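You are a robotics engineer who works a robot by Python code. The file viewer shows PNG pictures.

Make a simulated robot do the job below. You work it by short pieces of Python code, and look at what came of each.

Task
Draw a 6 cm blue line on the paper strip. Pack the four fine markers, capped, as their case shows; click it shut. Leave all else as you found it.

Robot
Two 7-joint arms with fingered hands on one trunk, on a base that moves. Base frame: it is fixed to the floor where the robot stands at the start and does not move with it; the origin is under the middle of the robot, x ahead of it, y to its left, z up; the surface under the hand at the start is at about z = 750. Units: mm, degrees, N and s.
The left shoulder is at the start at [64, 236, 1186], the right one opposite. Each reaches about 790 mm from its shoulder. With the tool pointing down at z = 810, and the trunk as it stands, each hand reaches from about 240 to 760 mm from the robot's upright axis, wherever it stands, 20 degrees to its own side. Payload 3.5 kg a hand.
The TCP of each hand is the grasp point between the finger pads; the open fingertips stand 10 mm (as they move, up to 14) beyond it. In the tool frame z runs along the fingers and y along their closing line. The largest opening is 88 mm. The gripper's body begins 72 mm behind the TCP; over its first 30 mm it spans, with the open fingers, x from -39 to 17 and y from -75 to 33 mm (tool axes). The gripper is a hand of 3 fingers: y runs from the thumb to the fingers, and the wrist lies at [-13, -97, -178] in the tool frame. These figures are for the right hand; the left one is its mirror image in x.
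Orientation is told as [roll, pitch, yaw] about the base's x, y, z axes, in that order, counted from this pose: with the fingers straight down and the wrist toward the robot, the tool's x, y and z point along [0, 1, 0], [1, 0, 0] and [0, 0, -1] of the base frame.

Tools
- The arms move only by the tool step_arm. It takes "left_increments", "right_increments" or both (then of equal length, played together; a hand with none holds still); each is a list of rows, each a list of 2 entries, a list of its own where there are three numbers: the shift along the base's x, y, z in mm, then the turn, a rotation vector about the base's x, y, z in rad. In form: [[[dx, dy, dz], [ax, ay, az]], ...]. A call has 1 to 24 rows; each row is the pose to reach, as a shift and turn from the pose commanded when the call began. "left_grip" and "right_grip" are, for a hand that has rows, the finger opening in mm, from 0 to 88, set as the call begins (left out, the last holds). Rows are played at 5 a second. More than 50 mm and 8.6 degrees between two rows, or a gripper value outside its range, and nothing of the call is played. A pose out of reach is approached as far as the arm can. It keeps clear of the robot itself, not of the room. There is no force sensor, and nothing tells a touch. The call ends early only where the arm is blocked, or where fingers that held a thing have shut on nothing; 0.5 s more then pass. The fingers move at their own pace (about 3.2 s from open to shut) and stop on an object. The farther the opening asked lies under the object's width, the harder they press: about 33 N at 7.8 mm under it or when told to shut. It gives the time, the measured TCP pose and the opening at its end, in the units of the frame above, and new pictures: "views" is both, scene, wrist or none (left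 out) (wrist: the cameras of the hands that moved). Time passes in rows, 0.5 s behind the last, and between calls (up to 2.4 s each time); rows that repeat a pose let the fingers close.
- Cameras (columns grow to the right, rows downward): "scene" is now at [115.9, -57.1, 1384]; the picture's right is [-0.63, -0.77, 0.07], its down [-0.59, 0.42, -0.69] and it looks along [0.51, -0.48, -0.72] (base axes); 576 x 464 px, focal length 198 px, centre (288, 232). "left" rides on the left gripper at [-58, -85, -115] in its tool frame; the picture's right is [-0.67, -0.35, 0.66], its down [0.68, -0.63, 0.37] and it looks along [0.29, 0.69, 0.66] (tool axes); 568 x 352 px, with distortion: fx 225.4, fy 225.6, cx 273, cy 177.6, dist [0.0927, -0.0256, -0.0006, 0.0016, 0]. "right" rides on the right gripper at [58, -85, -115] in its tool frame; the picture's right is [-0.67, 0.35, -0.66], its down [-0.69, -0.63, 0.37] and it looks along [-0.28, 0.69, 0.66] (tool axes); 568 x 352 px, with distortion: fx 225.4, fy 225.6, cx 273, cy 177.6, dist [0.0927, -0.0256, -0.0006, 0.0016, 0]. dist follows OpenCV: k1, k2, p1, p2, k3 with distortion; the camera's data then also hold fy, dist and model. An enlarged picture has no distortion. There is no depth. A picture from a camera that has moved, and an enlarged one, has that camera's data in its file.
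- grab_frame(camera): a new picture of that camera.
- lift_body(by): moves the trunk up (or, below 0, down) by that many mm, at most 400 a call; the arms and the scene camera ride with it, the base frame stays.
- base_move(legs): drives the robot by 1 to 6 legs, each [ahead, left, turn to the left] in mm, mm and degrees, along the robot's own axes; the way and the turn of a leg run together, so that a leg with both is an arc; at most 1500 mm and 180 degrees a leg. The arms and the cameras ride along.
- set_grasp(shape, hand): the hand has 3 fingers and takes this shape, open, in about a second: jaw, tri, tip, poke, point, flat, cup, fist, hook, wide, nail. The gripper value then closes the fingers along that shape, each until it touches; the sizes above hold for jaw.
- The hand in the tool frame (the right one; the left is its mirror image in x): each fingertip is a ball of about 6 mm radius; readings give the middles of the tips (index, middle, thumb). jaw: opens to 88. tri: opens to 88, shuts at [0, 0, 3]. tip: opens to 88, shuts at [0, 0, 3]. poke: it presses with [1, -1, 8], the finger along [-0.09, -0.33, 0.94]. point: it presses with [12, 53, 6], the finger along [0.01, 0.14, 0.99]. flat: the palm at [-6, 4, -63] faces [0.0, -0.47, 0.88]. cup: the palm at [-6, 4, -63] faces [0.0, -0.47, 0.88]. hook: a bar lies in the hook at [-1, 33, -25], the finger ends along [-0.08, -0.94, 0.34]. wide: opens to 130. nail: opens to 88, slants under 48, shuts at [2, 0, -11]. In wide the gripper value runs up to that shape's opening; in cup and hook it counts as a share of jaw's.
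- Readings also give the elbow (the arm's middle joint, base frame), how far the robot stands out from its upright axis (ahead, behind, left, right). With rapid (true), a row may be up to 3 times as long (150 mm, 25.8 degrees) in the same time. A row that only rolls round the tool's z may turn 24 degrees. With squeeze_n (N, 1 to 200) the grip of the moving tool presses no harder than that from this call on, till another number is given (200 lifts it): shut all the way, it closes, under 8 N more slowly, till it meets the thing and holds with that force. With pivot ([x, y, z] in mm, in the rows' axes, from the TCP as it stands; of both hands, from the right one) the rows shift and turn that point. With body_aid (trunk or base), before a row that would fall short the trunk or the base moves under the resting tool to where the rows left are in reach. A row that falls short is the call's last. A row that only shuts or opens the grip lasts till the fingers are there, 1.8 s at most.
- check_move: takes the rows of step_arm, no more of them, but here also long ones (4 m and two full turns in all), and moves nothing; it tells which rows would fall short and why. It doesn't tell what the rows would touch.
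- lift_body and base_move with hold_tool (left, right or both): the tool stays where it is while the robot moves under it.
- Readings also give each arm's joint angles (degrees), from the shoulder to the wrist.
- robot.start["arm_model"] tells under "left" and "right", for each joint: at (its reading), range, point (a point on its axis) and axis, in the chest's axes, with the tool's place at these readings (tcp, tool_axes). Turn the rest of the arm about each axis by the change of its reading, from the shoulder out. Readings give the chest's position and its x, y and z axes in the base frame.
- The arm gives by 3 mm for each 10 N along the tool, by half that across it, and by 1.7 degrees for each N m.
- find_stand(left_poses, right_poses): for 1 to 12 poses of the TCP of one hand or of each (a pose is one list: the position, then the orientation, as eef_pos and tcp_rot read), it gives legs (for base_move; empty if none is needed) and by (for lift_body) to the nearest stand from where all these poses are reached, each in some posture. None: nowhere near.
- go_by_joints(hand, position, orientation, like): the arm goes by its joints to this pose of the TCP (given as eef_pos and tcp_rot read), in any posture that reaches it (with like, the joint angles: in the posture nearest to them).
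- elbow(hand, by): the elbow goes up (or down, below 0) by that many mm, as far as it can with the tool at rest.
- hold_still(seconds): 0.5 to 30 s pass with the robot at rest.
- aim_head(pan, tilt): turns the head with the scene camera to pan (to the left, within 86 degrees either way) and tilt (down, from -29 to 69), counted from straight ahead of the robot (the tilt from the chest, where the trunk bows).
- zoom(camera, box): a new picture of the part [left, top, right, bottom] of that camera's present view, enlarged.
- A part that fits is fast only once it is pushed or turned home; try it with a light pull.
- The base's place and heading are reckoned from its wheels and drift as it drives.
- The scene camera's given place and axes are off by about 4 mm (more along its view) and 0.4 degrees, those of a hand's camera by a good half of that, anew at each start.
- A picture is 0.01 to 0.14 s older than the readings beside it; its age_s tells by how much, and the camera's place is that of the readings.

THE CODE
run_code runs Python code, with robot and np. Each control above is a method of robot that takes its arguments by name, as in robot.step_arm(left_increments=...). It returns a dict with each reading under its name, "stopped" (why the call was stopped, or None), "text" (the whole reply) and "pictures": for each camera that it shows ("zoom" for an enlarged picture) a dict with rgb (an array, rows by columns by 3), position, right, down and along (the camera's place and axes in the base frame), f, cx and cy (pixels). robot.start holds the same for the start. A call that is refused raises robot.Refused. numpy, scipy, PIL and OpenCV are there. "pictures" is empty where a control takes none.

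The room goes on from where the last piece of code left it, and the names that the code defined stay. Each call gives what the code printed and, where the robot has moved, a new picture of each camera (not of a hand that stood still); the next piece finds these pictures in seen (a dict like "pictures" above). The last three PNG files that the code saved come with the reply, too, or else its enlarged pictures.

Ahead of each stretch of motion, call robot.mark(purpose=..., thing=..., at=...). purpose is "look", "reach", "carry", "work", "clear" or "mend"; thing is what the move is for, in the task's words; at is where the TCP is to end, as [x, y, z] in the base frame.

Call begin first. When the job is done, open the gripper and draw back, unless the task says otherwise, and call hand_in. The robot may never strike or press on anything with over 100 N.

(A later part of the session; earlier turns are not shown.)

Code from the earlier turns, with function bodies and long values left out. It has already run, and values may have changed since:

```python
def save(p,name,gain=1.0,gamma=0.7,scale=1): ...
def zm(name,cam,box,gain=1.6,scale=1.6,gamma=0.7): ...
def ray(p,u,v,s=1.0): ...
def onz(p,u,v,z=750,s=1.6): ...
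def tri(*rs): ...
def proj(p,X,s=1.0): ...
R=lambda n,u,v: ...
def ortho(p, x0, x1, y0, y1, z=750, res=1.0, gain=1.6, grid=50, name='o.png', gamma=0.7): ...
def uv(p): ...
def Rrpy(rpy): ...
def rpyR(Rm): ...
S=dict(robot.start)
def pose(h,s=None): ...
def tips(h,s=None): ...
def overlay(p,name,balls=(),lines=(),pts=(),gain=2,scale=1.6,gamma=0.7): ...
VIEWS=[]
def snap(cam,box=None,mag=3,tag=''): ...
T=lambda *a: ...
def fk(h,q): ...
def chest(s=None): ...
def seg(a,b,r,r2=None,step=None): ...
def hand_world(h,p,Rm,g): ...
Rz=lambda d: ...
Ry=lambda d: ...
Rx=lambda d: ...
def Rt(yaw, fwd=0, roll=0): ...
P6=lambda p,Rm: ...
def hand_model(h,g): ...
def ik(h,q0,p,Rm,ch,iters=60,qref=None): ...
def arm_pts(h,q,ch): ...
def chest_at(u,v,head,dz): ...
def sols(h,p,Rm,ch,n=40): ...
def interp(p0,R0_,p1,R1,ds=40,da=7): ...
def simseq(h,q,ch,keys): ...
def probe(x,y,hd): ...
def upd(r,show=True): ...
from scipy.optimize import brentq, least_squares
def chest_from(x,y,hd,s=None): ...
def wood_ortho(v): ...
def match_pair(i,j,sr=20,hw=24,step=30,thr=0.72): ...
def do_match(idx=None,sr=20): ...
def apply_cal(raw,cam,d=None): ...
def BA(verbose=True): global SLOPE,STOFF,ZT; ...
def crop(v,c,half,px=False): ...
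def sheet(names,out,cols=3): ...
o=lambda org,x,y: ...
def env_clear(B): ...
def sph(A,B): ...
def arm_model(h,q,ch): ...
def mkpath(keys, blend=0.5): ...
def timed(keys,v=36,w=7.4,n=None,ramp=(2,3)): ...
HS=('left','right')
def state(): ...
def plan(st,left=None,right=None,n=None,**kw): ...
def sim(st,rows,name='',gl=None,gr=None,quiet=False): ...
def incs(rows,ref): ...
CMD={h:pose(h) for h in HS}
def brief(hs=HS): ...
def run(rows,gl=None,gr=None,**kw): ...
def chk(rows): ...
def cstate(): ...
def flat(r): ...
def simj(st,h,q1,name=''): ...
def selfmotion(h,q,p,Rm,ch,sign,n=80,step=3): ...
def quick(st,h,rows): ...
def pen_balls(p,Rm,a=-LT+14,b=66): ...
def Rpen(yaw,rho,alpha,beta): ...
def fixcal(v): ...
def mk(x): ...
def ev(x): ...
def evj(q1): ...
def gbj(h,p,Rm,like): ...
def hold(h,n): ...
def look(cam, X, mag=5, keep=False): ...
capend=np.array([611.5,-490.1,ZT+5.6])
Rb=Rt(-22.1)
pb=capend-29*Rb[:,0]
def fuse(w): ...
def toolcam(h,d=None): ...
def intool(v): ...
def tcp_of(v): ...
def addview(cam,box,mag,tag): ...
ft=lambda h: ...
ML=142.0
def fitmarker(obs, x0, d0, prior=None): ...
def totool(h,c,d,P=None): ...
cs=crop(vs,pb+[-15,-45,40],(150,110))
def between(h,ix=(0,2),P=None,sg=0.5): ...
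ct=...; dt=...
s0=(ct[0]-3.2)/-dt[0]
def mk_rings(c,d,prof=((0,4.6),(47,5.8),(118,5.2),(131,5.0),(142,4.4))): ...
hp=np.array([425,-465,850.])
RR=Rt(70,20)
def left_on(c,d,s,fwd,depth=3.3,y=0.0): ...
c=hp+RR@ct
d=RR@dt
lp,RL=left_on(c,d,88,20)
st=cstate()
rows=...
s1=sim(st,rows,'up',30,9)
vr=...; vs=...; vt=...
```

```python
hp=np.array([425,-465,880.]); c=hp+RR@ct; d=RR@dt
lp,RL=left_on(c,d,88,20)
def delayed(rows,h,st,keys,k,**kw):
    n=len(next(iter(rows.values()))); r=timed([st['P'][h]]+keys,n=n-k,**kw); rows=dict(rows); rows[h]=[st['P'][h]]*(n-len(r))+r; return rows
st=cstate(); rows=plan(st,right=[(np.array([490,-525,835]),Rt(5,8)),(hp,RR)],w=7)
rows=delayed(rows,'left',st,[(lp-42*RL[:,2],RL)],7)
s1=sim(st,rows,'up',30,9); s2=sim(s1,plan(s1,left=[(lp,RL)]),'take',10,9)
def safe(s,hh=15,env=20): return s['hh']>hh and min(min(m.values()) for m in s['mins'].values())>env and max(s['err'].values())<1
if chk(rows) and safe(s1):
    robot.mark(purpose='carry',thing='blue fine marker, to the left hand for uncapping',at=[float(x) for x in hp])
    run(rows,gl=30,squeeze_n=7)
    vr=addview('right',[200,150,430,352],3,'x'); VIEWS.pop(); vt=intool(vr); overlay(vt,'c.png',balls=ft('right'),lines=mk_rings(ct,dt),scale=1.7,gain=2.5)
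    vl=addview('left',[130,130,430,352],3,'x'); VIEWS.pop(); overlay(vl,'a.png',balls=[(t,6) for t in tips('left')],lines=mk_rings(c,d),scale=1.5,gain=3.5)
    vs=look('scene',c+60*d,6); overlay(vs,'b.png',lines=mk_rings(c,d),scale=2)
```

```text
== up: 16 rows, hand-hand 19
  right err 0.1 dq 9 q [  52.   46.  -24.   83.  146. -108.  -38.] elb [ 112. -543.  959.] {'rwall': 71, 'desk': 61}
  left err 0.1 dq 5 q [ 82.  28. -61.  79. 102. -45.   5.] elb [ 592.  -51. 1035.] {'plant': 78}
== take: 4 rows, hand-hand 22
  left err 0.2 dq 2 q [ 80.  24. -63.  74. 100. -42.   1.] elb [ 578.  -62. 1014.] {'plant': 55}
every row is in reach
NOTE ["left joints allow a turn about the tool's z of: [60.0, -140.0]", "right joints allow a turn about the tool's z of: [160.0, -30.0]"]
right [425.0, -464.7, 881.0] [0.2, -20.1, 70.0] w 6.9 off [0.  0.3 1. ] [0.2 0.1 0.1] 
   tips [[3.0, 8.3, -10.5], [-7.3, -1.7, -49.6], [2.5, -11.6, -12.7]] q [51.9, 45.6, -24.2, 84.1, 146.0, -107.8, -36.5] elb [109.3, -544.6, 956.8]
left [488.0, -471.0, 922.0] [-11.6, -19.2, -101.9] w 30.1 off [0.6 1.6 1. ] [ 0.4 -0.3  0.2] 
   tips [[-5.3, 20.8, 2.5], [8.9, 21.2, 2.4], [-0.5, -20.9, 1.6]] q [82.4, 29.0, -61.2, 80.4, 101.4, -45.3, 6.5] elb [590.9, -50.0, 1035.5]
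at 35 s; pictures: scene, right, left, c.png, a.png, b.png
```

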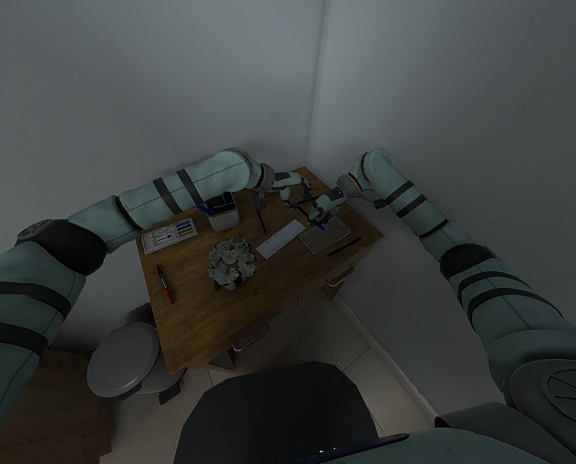

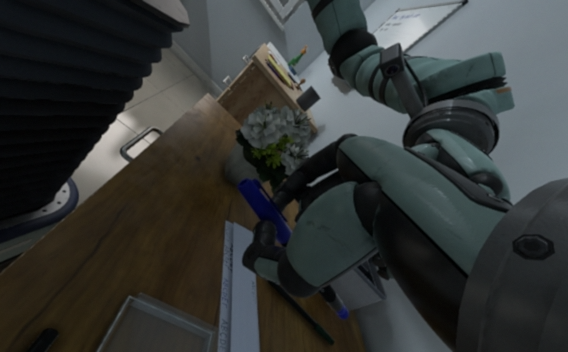

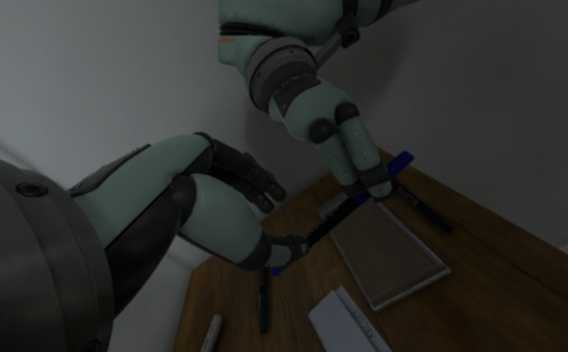

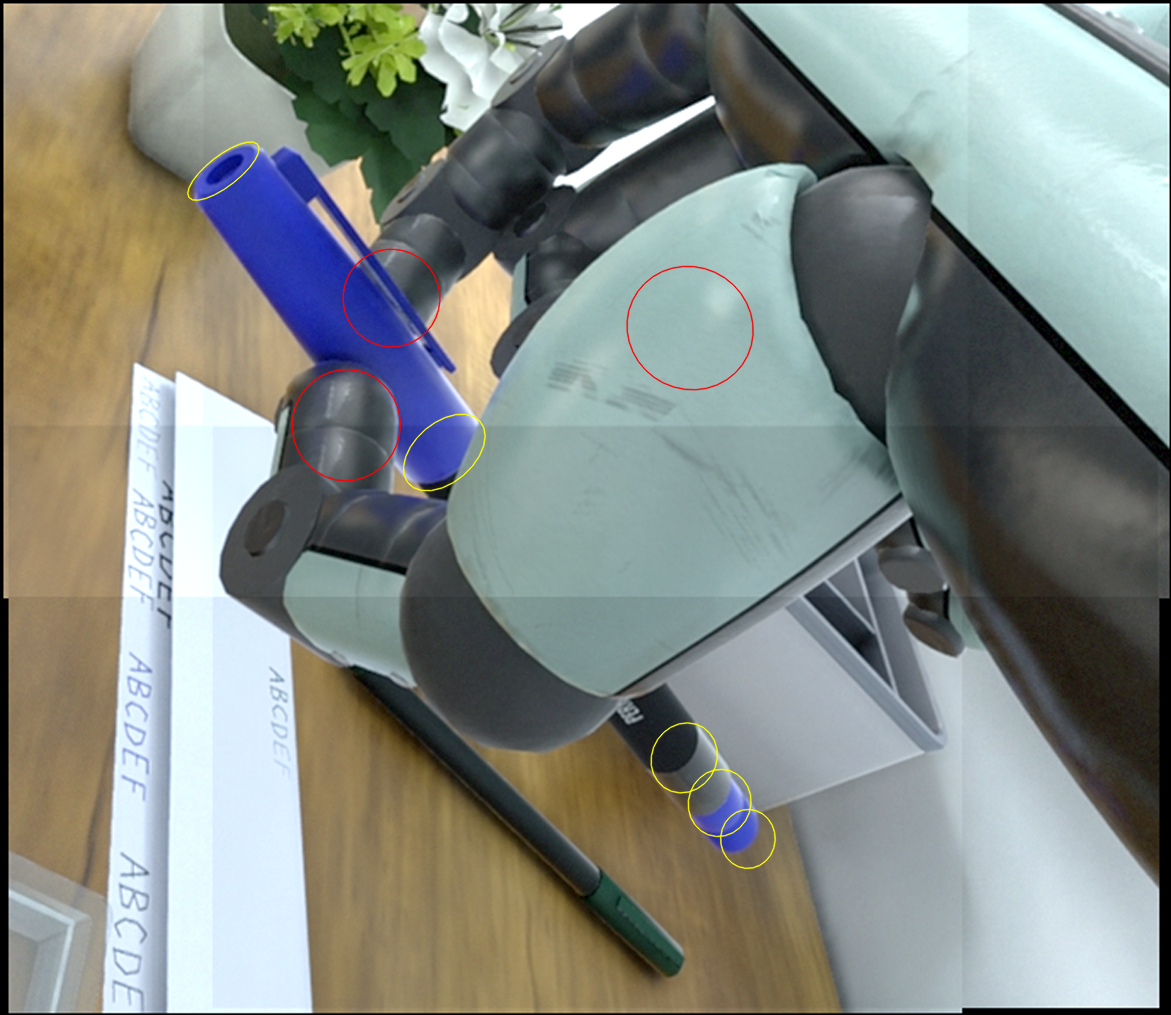

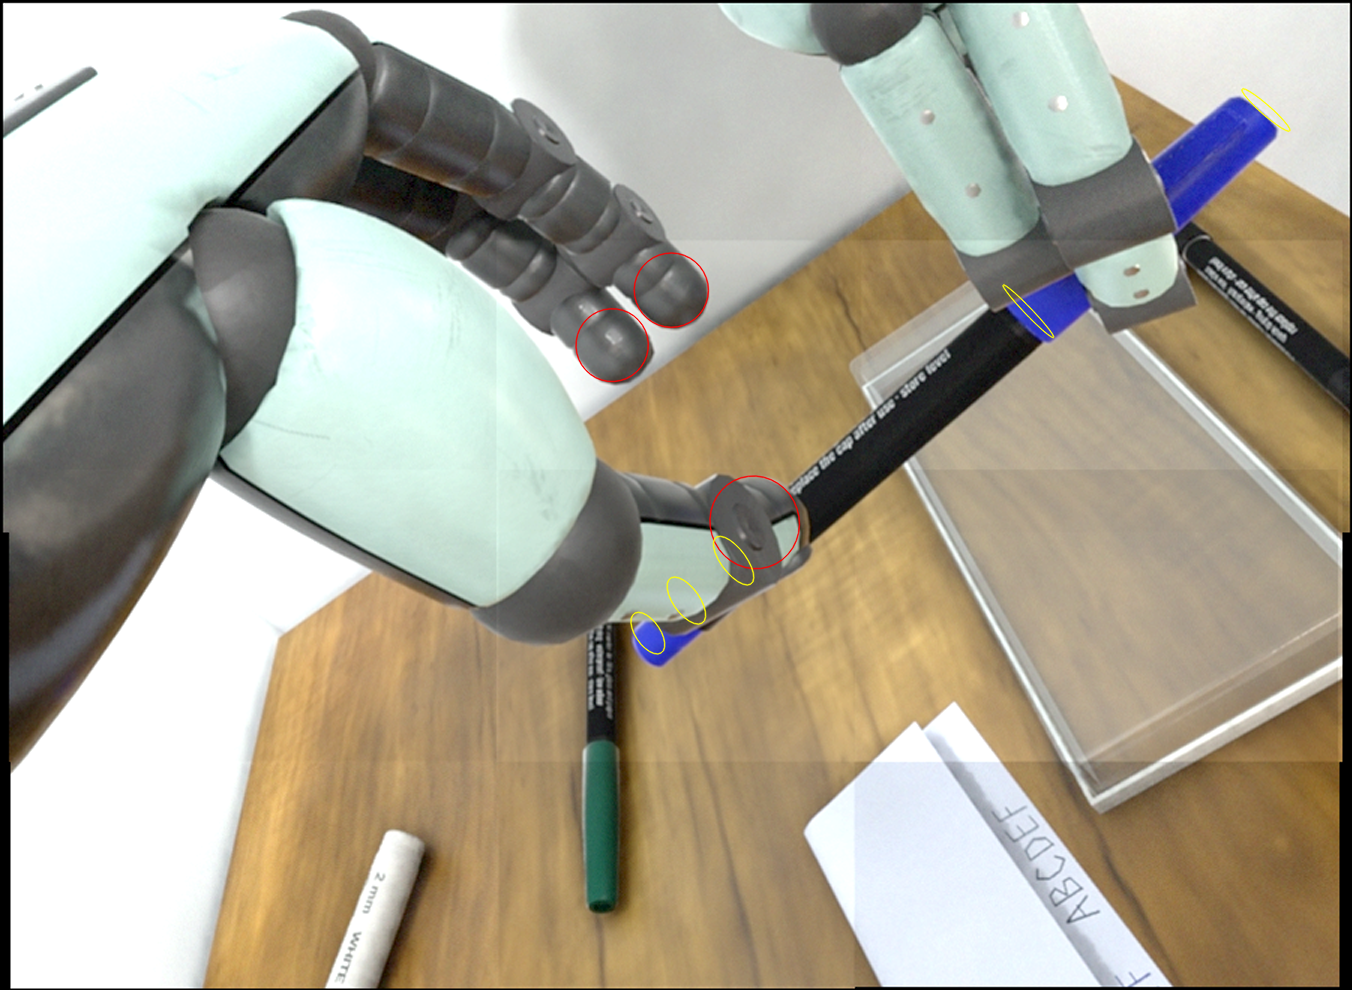

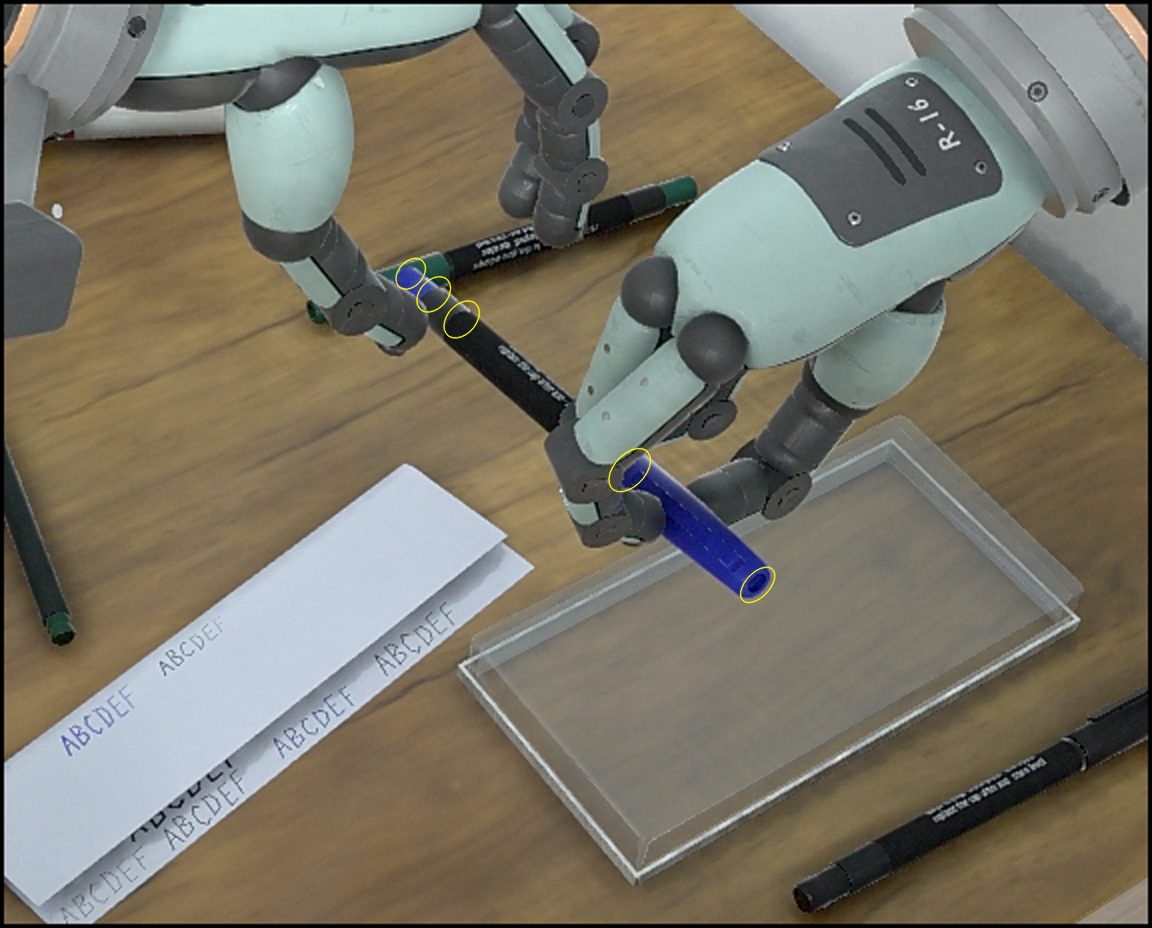

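```python
c,d=fitmarker([(ray(vr,225,170,1.7),0,.5),(ray(vr,732,827,1.7),ML,.5),(ray(vl,1261,111,1.5),0,.5),(ray(vl,650,645,1.5),ML,.7),(ray(vl,1030,320,1.5),None,.5),(ray(vl,815,505,1.5),None,.5),(ray(vs,757,583,2),0,.8),(ray(vs,415,279,2),ML,.8)],c,d)
print(c,d*100,totool('right',c,d),totool('left',c,d))
print(T((vr,225/1.7,170/1.7),(vl,1261/1.5,111/1.5),(vs,757/2,583/2)),T((vr,732/1.7,827/1.7),(vl,650/1.5,645/1.5),(vs,415/2,279/2)))
lp,RL=left_on(c,d,85,20,depth=2.3)
bias=tcp_of(vl)[0]-CMD['left'][0]; print('bias',bias)
st=cstate(); rows=plan(st,left=[(lp-0.6*bias,RL)],v=16,ramp=(1,3)); s1=sim(st,rows,'take',22,9)
robot.mark(purpose='reach',thing='barrel of the blue fine marker',at=[float(x) for x in lp])
run(rows,gl=20,squeeze_n=14)
PROF=((0,4.2),(47,5.3),(118,4.8),(131,4.6),(142,4.0))
def three(c,d,X=None):
    global vr,vl,vs
    vr=addview('right',[200,150,430,352],3,'x'); VIEWS.pop(); overlay(vr,'c.png',balls=[(t,6) for t in tips('right')[[0,2]]],lines=mk_rings(c,d,PROF),scale=1.7,gain=2.5)
    vl=addview('left',[170,120,410,330],4,'x'); VIEWS.pop(); overlay(vl,'a.png',balls=[(t,6) for t in tips('left')],lines=mk_rings(c,d,PROF),scale=1.4,gain=3.5)
    vs=look('scene',c+60*d if X is None else X,6); vs=crop(vs,c+60*d if X is None else X,(200,150)); overlay(vs,'b.png',lines=mk_rings(c,d,PROF),scale=3)
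three(c,d)
```

```text
fit resid 2.22
[ 392.4 -460.6  896.9] [ 94.3 -26.2 -20.7] (array([ 32.1,  -1.4, -17.4]), array([-1. ,  0. ,  0.2])) (array([-88.4,   0.8,  45.5]), array([ 1., -0.,  0.]))
(array([ 392.5, -460.9,  897. ]), [0.7, 0.8, 0.2]) (array([ 525.5, -498.2,  868.1]), [1.0, 1.6, 1.8])
bias [-0.2  0.5  0.7]
== take: 5 rows, hand-hand 20
  left err 0.1 dq 2 q [ 79.  24. -62.  75.  99. -42.   3.] elb [ 577.  -61. 1012.] {'plant': 53}
NOTE ["left joints allow a turn about the tool's z of: [50.0, 0.0]"]
left [474.0, -481.7, 880.7] [-12.5, -19.3, -101.2] w 19.3 off [ 0.8  0.8 -0.3] [ 0.2 -0.2  0.1] 
   tips [[-4.9, 16.5, 4.4], [9.1, 14.6, 2.8], [0.3, -16.7, 2.8]] q [79.2, 24.8, -62.6, 77.1, 97.8, -41.9, 4.5] elb [578.5, -56.4, 1016.6]
at 37 s; pictures: scene, left, c.png, a.png, b.png
```

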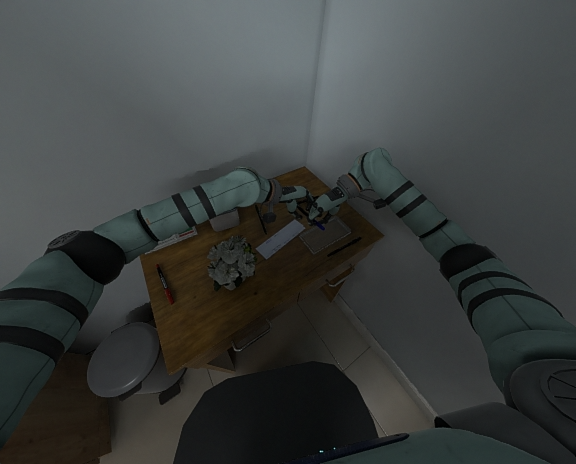

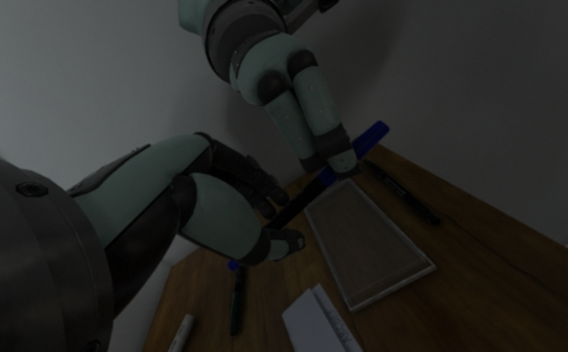

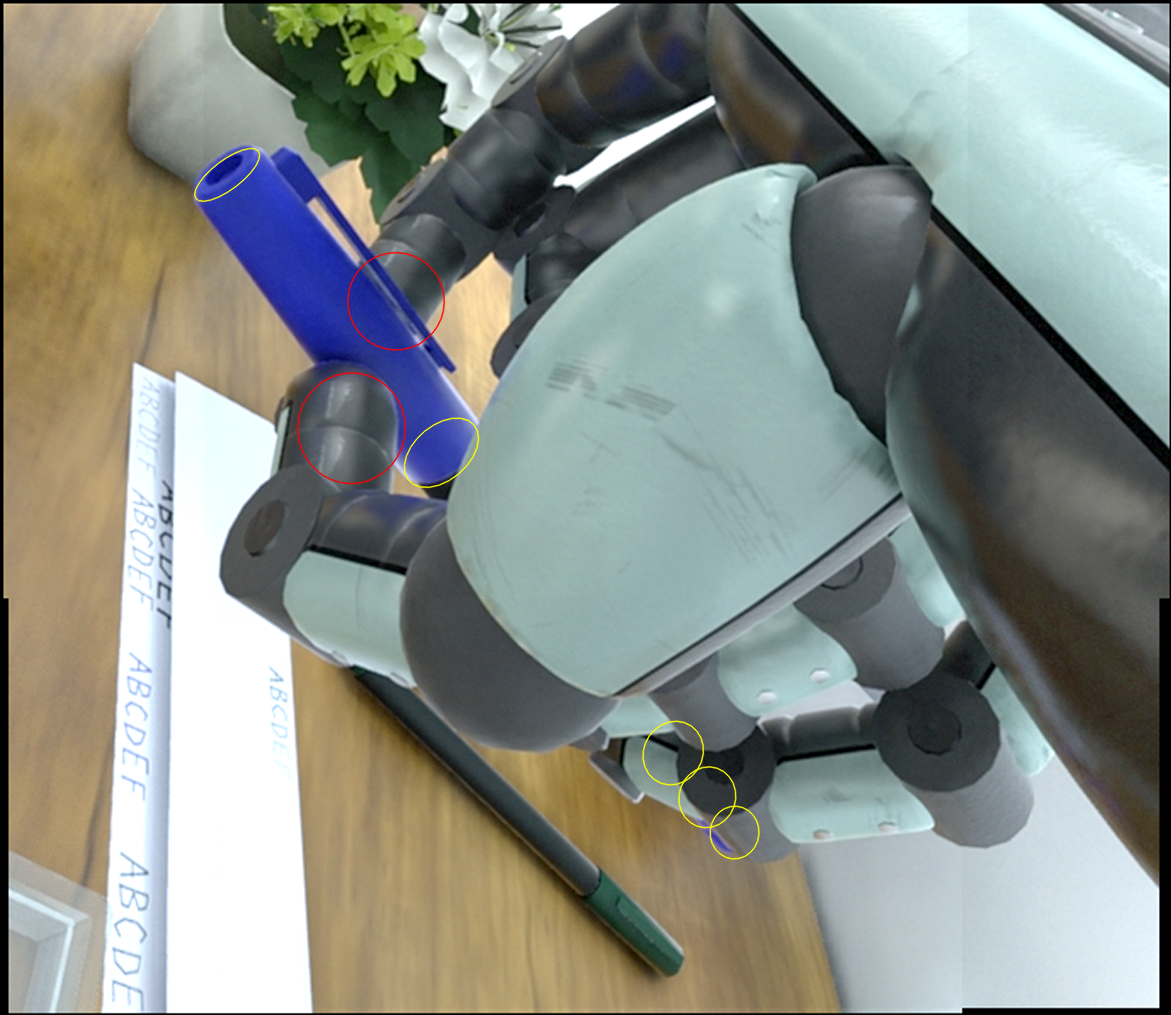

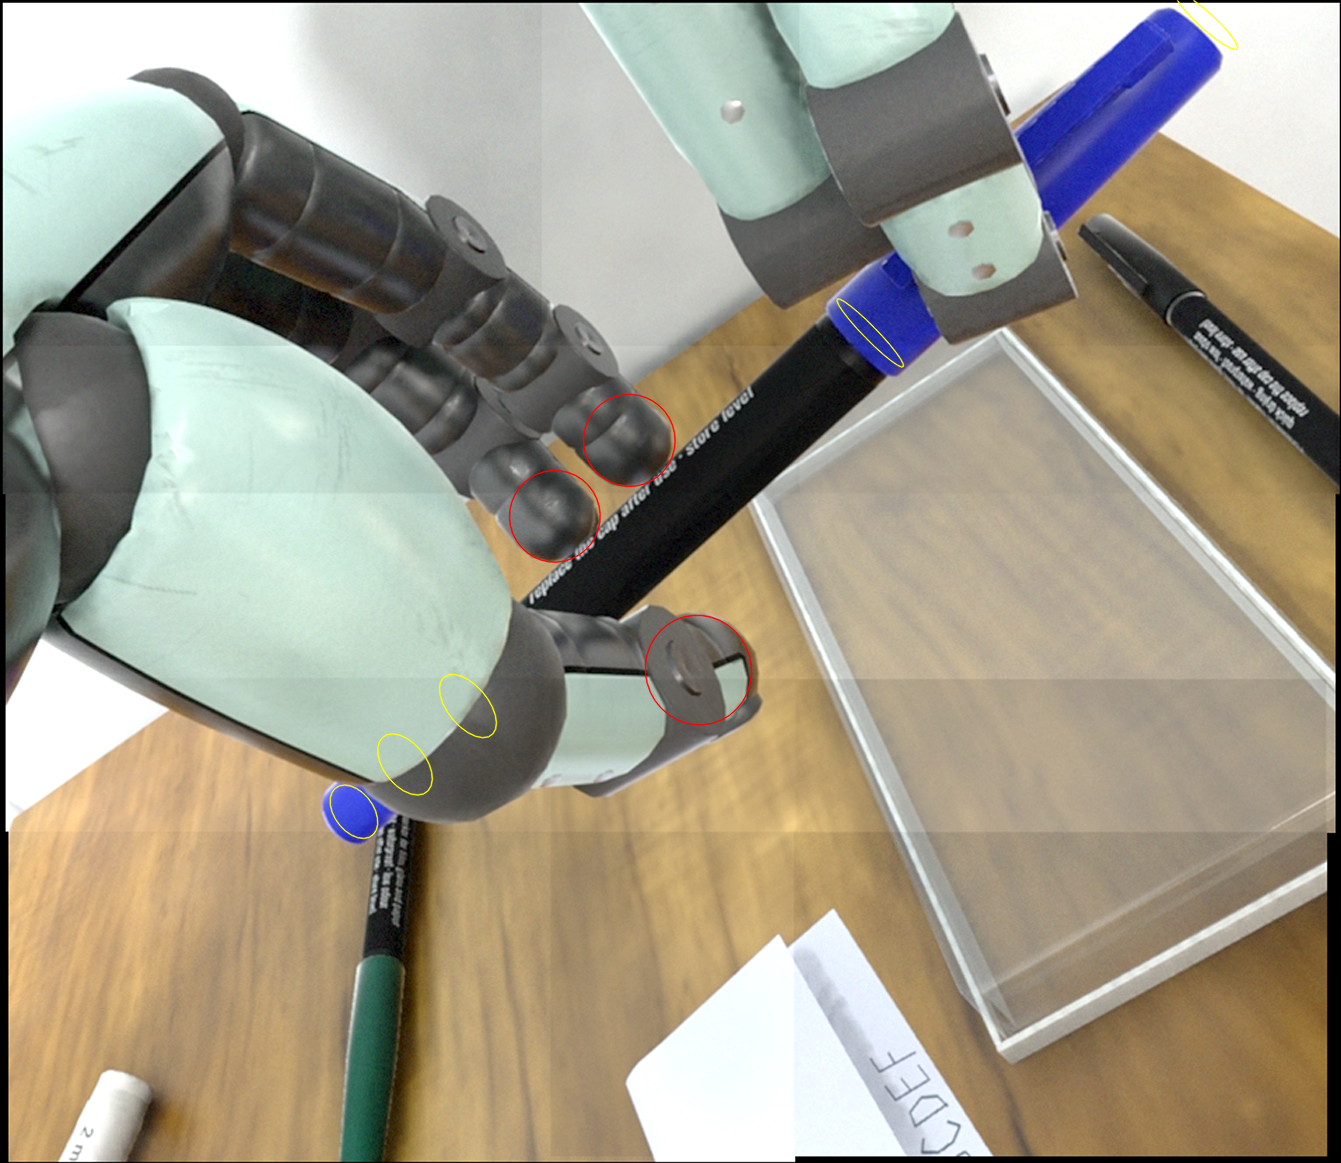

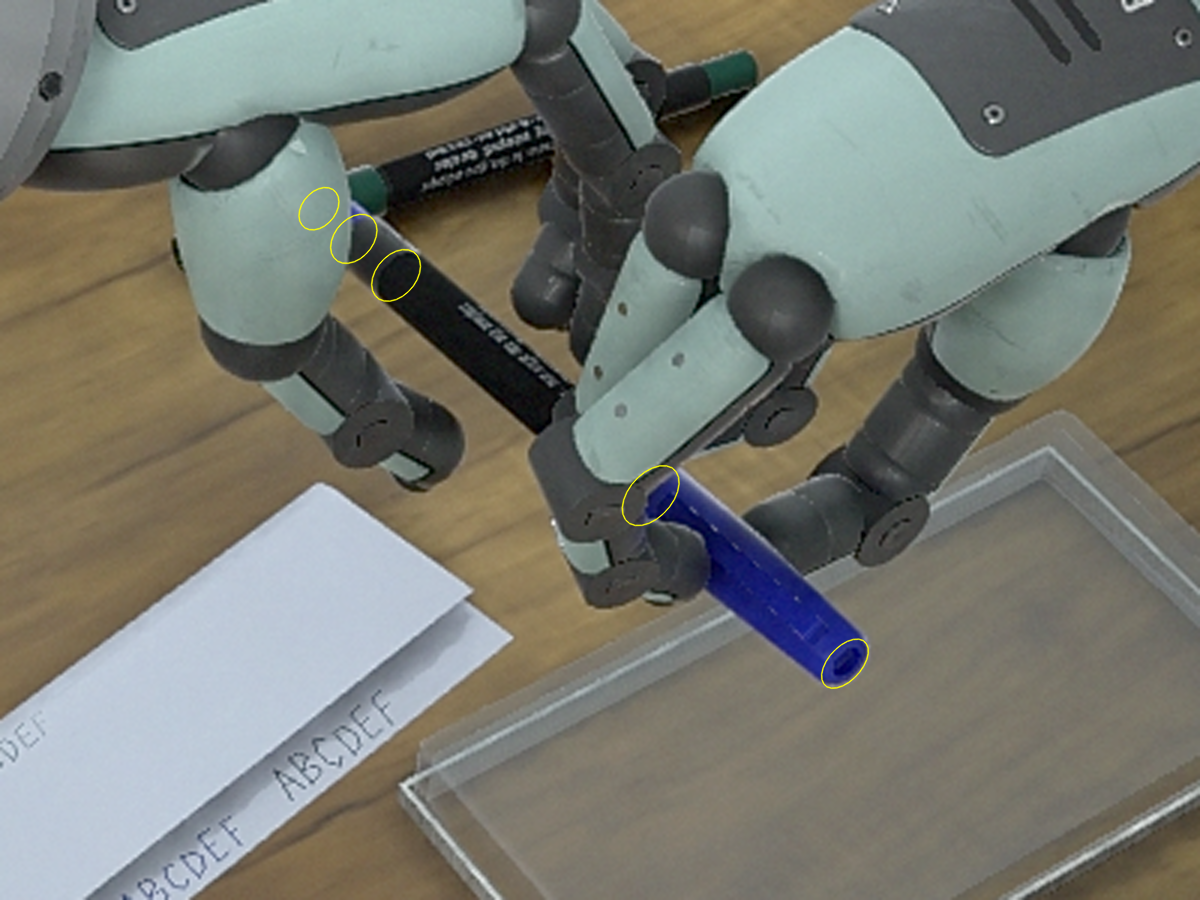

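```python
vt=intool(vl); cl,dl=totool('left',c,d,tcp_of(vl)); print(cl+85*dl,dl*100)
pr=lambda c_,d_:[((c_+85*d_)[1]-(cl+85*dl)[1])/1,((c_+85*d_)[2]-(cl+85*dl)[2])/1,(d_[1]-dl[1])/.015,(d_[2]-dl[2])/.015]
c2,d2=fitmarker([(ray(vt,1197,30,1.4),0,.3),(ray(vt,349,814,1.4),ML,.5),(ray(vt,860,341,1.4),None,.3)],cl,dl,pr); print(c2+85*d2,d2*100)
zc=(c2+85*d2)[2]
robot.mark(purpose='reach',thing='barrel of the blue fine marker',at=[float(x) for x in lp])
tgt=(CMD['left'][0]+np.clip(zc-2.6,-2,2)*RL[:,2],RL)
run({'left':[tgt]*4},gl=0,squeeze_n=14); brief(['right'])
three(c,d)
```

```text
[-0.6  0.3  2. ] [100.    0.1   0.4]
fit resid 0.19
[0.6 0.5 2. ] [100.    0.3   0.4]
NOTE ["left joints allow a turn about the tool's z of: [60.0, 0.0]"]
left [474.2, -482.0, 880.9] [-12.5, -19.3, -101.0] w 2.2 off [ 0.8  0.4 -0.6] [ 0.2 -0.2  0.3] 
   tips [[-7.9, 7.8, 3.7], [9.1, 7.8, 2.6], [-1.3, -8.4, 3.1]] q [79.2, 24.8, -62.6, 77.1, 97.7, -41.8, 4.6] elb [578.5, -56.4, 1016.6]
right [424.6, -464.9, 881.3] [0.1, -20.1, 70.0] w 6.8 off [-0.4  0.1  1.3] [0.1 0.1 0. ] 
   tips [[3.0, 8.3, -10.5], [-7.3, -1.7, -49.6], [2.5, -11.6, -12.7]] q [51.9, 45.6, -24.2, 84.2, 146.0, -107.9, -36.5] elb [106.7, -543.4, 957.6]
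at 39 s; pictures: scene, left, c.png, a.png, b.png
```

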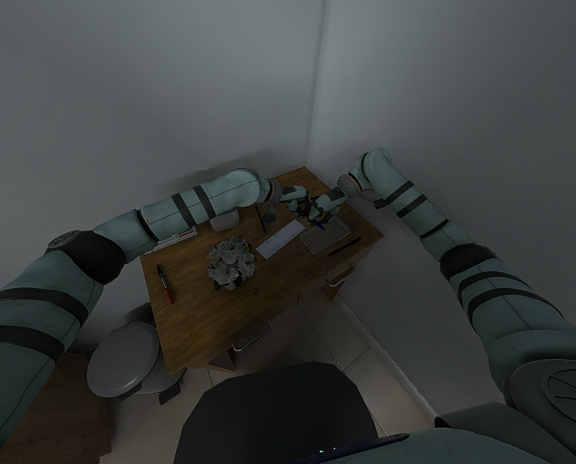

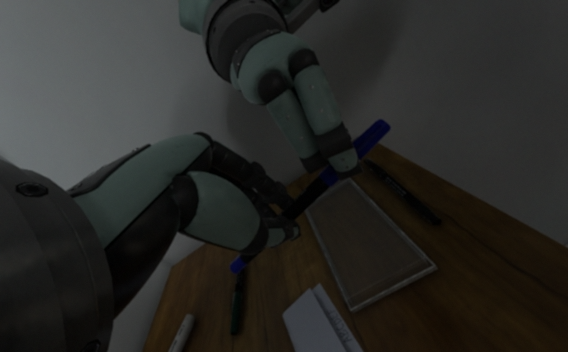

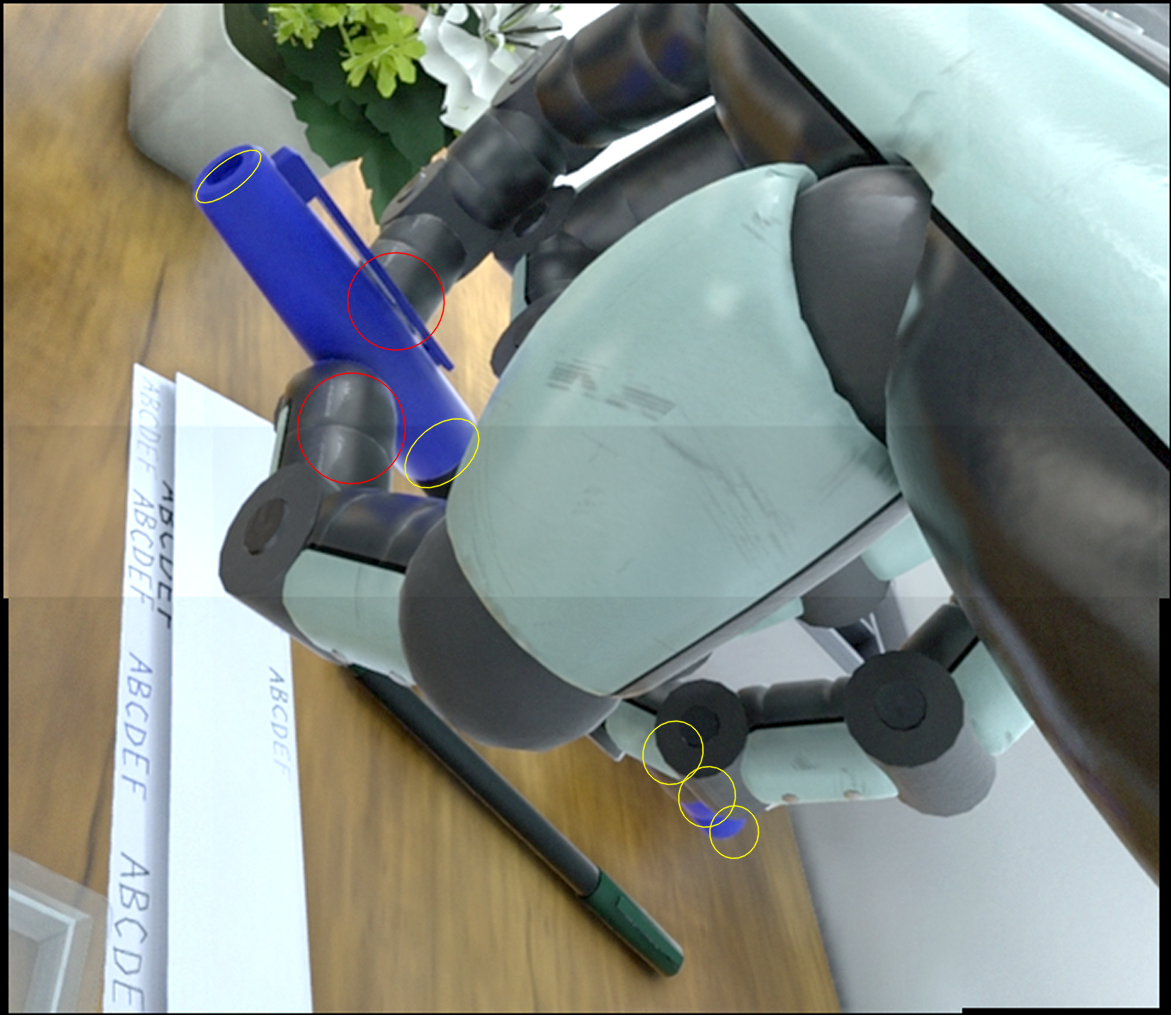

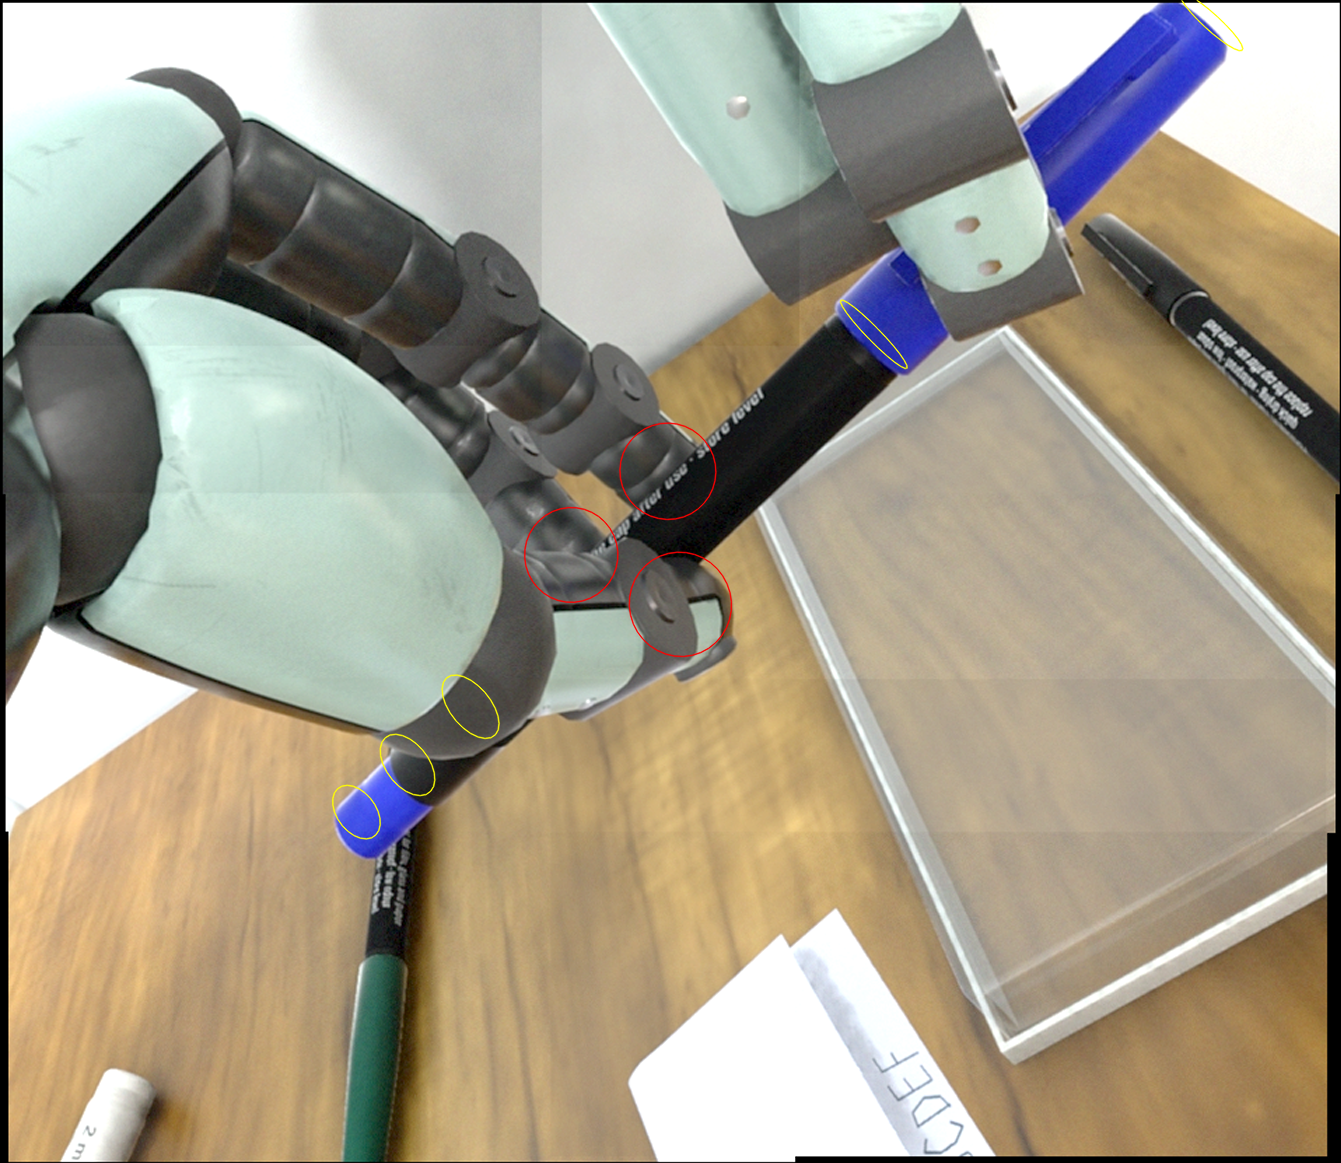

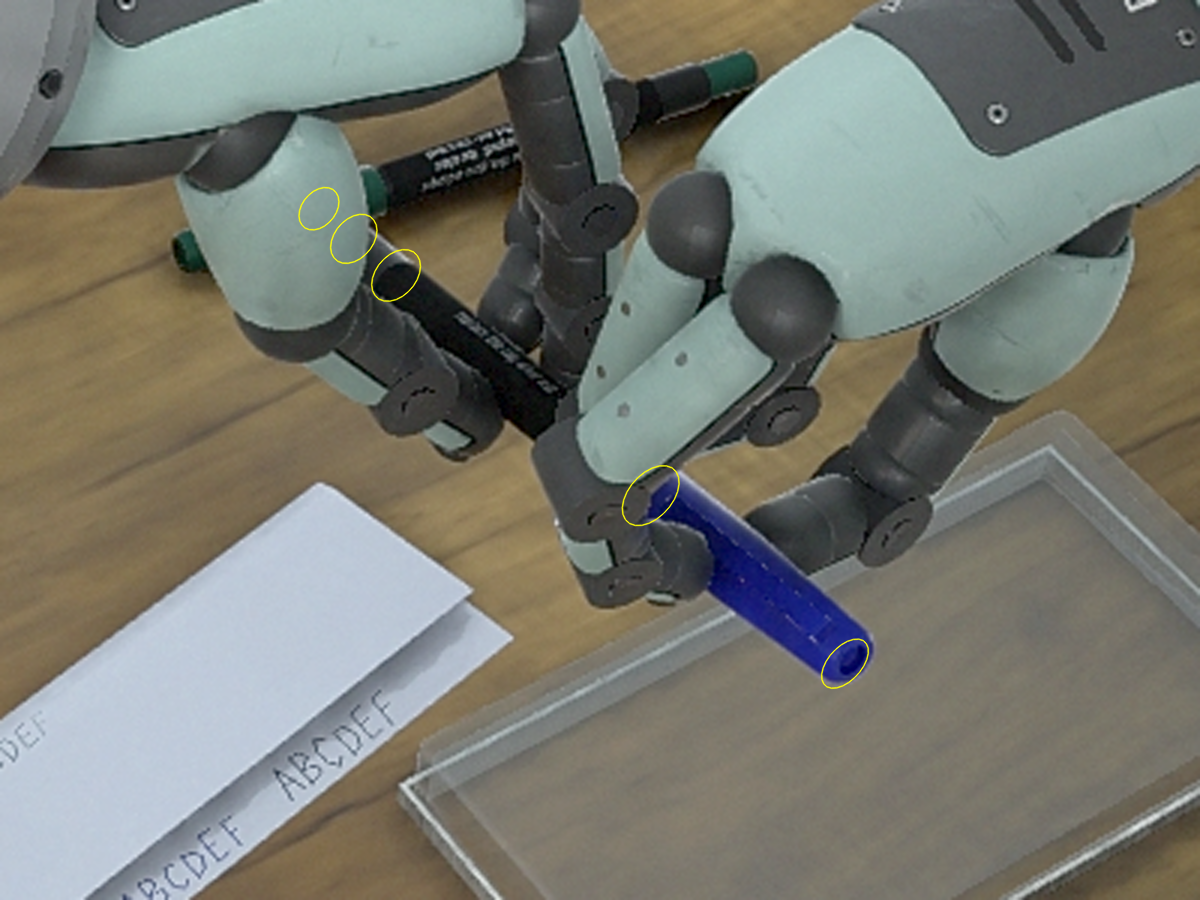

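```python
G0={h:CMD[h] for h in HS}; VG0=(vr,vl,vs)
c,d=fitmarker([(ray(vr,225,170,1.7),0,.5),(ray(vr,720,812,1.7),ML,.7),(ray(vl,1203,24,1.4),0,.5),(ray(vl,362,830,1.4),ML,.5),(ray(vl,871,340,1.4),None,.5),(ray(vs,849,660,3),0,.8),(ray(vs,440,322,3),None,.8)],c,d)
print(c,d*100); d0=d.copy(); c0=c.copy()
robot.mark(purpose='work',thing='pull the cap off the blue fine marker',at=[float(x) for x in G0['left'][0]+38*d])
run(plan(cstate(),left=[(G0['left'][0]+8*d,RL)],right=[(G0['right'][0]-6*d,RR)],n=6),squeeze_n=12)
three(c,d)
```

```text
fit resid 1.29
[ 392.1 -461.   897.3] [ 94.6 -24.  -21.6]
NOTE ["left joints allow a turn about the tool's z of: [50.0, -10.0]", "right joints allow a turn about the tool's z of: [160.0, -30.0]"]
left [480.8, -484.4, 880.7] [-12.7, -19.3, -101.1] w 2.0 off [-0.1 -0.1  0.9] [ 0.2 -0.   0.1] 
   tips [[-2.9, 6.6, 4.4], [8.7, 7.6, 3.1], [-1.3, -8.4, 3.1]] q [79.0, 24.3, -61.6, 74.9, 100.1, -42.8, 1.7] elb [577.9, -61.2, 1011.8]
right [418.8, -463.1, 883.1] [0.1, -20.1, 70.0] w 0.2 off [-0.5  0.5  1.8] [0.1 0.1 0. ] 
   tips [[4.1, 1.8, -10.5], [-7.3, -1.7, -49.6], [1.7, -5.6, -12.4]] q [51.0, 46.4, -23.8, 85.9, 146.2, -107.4, -36.0] elb [104.0, -542.2, 958.6]
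at 40 s; pictures: scene, right, left, c.png, a.png, b.png
```

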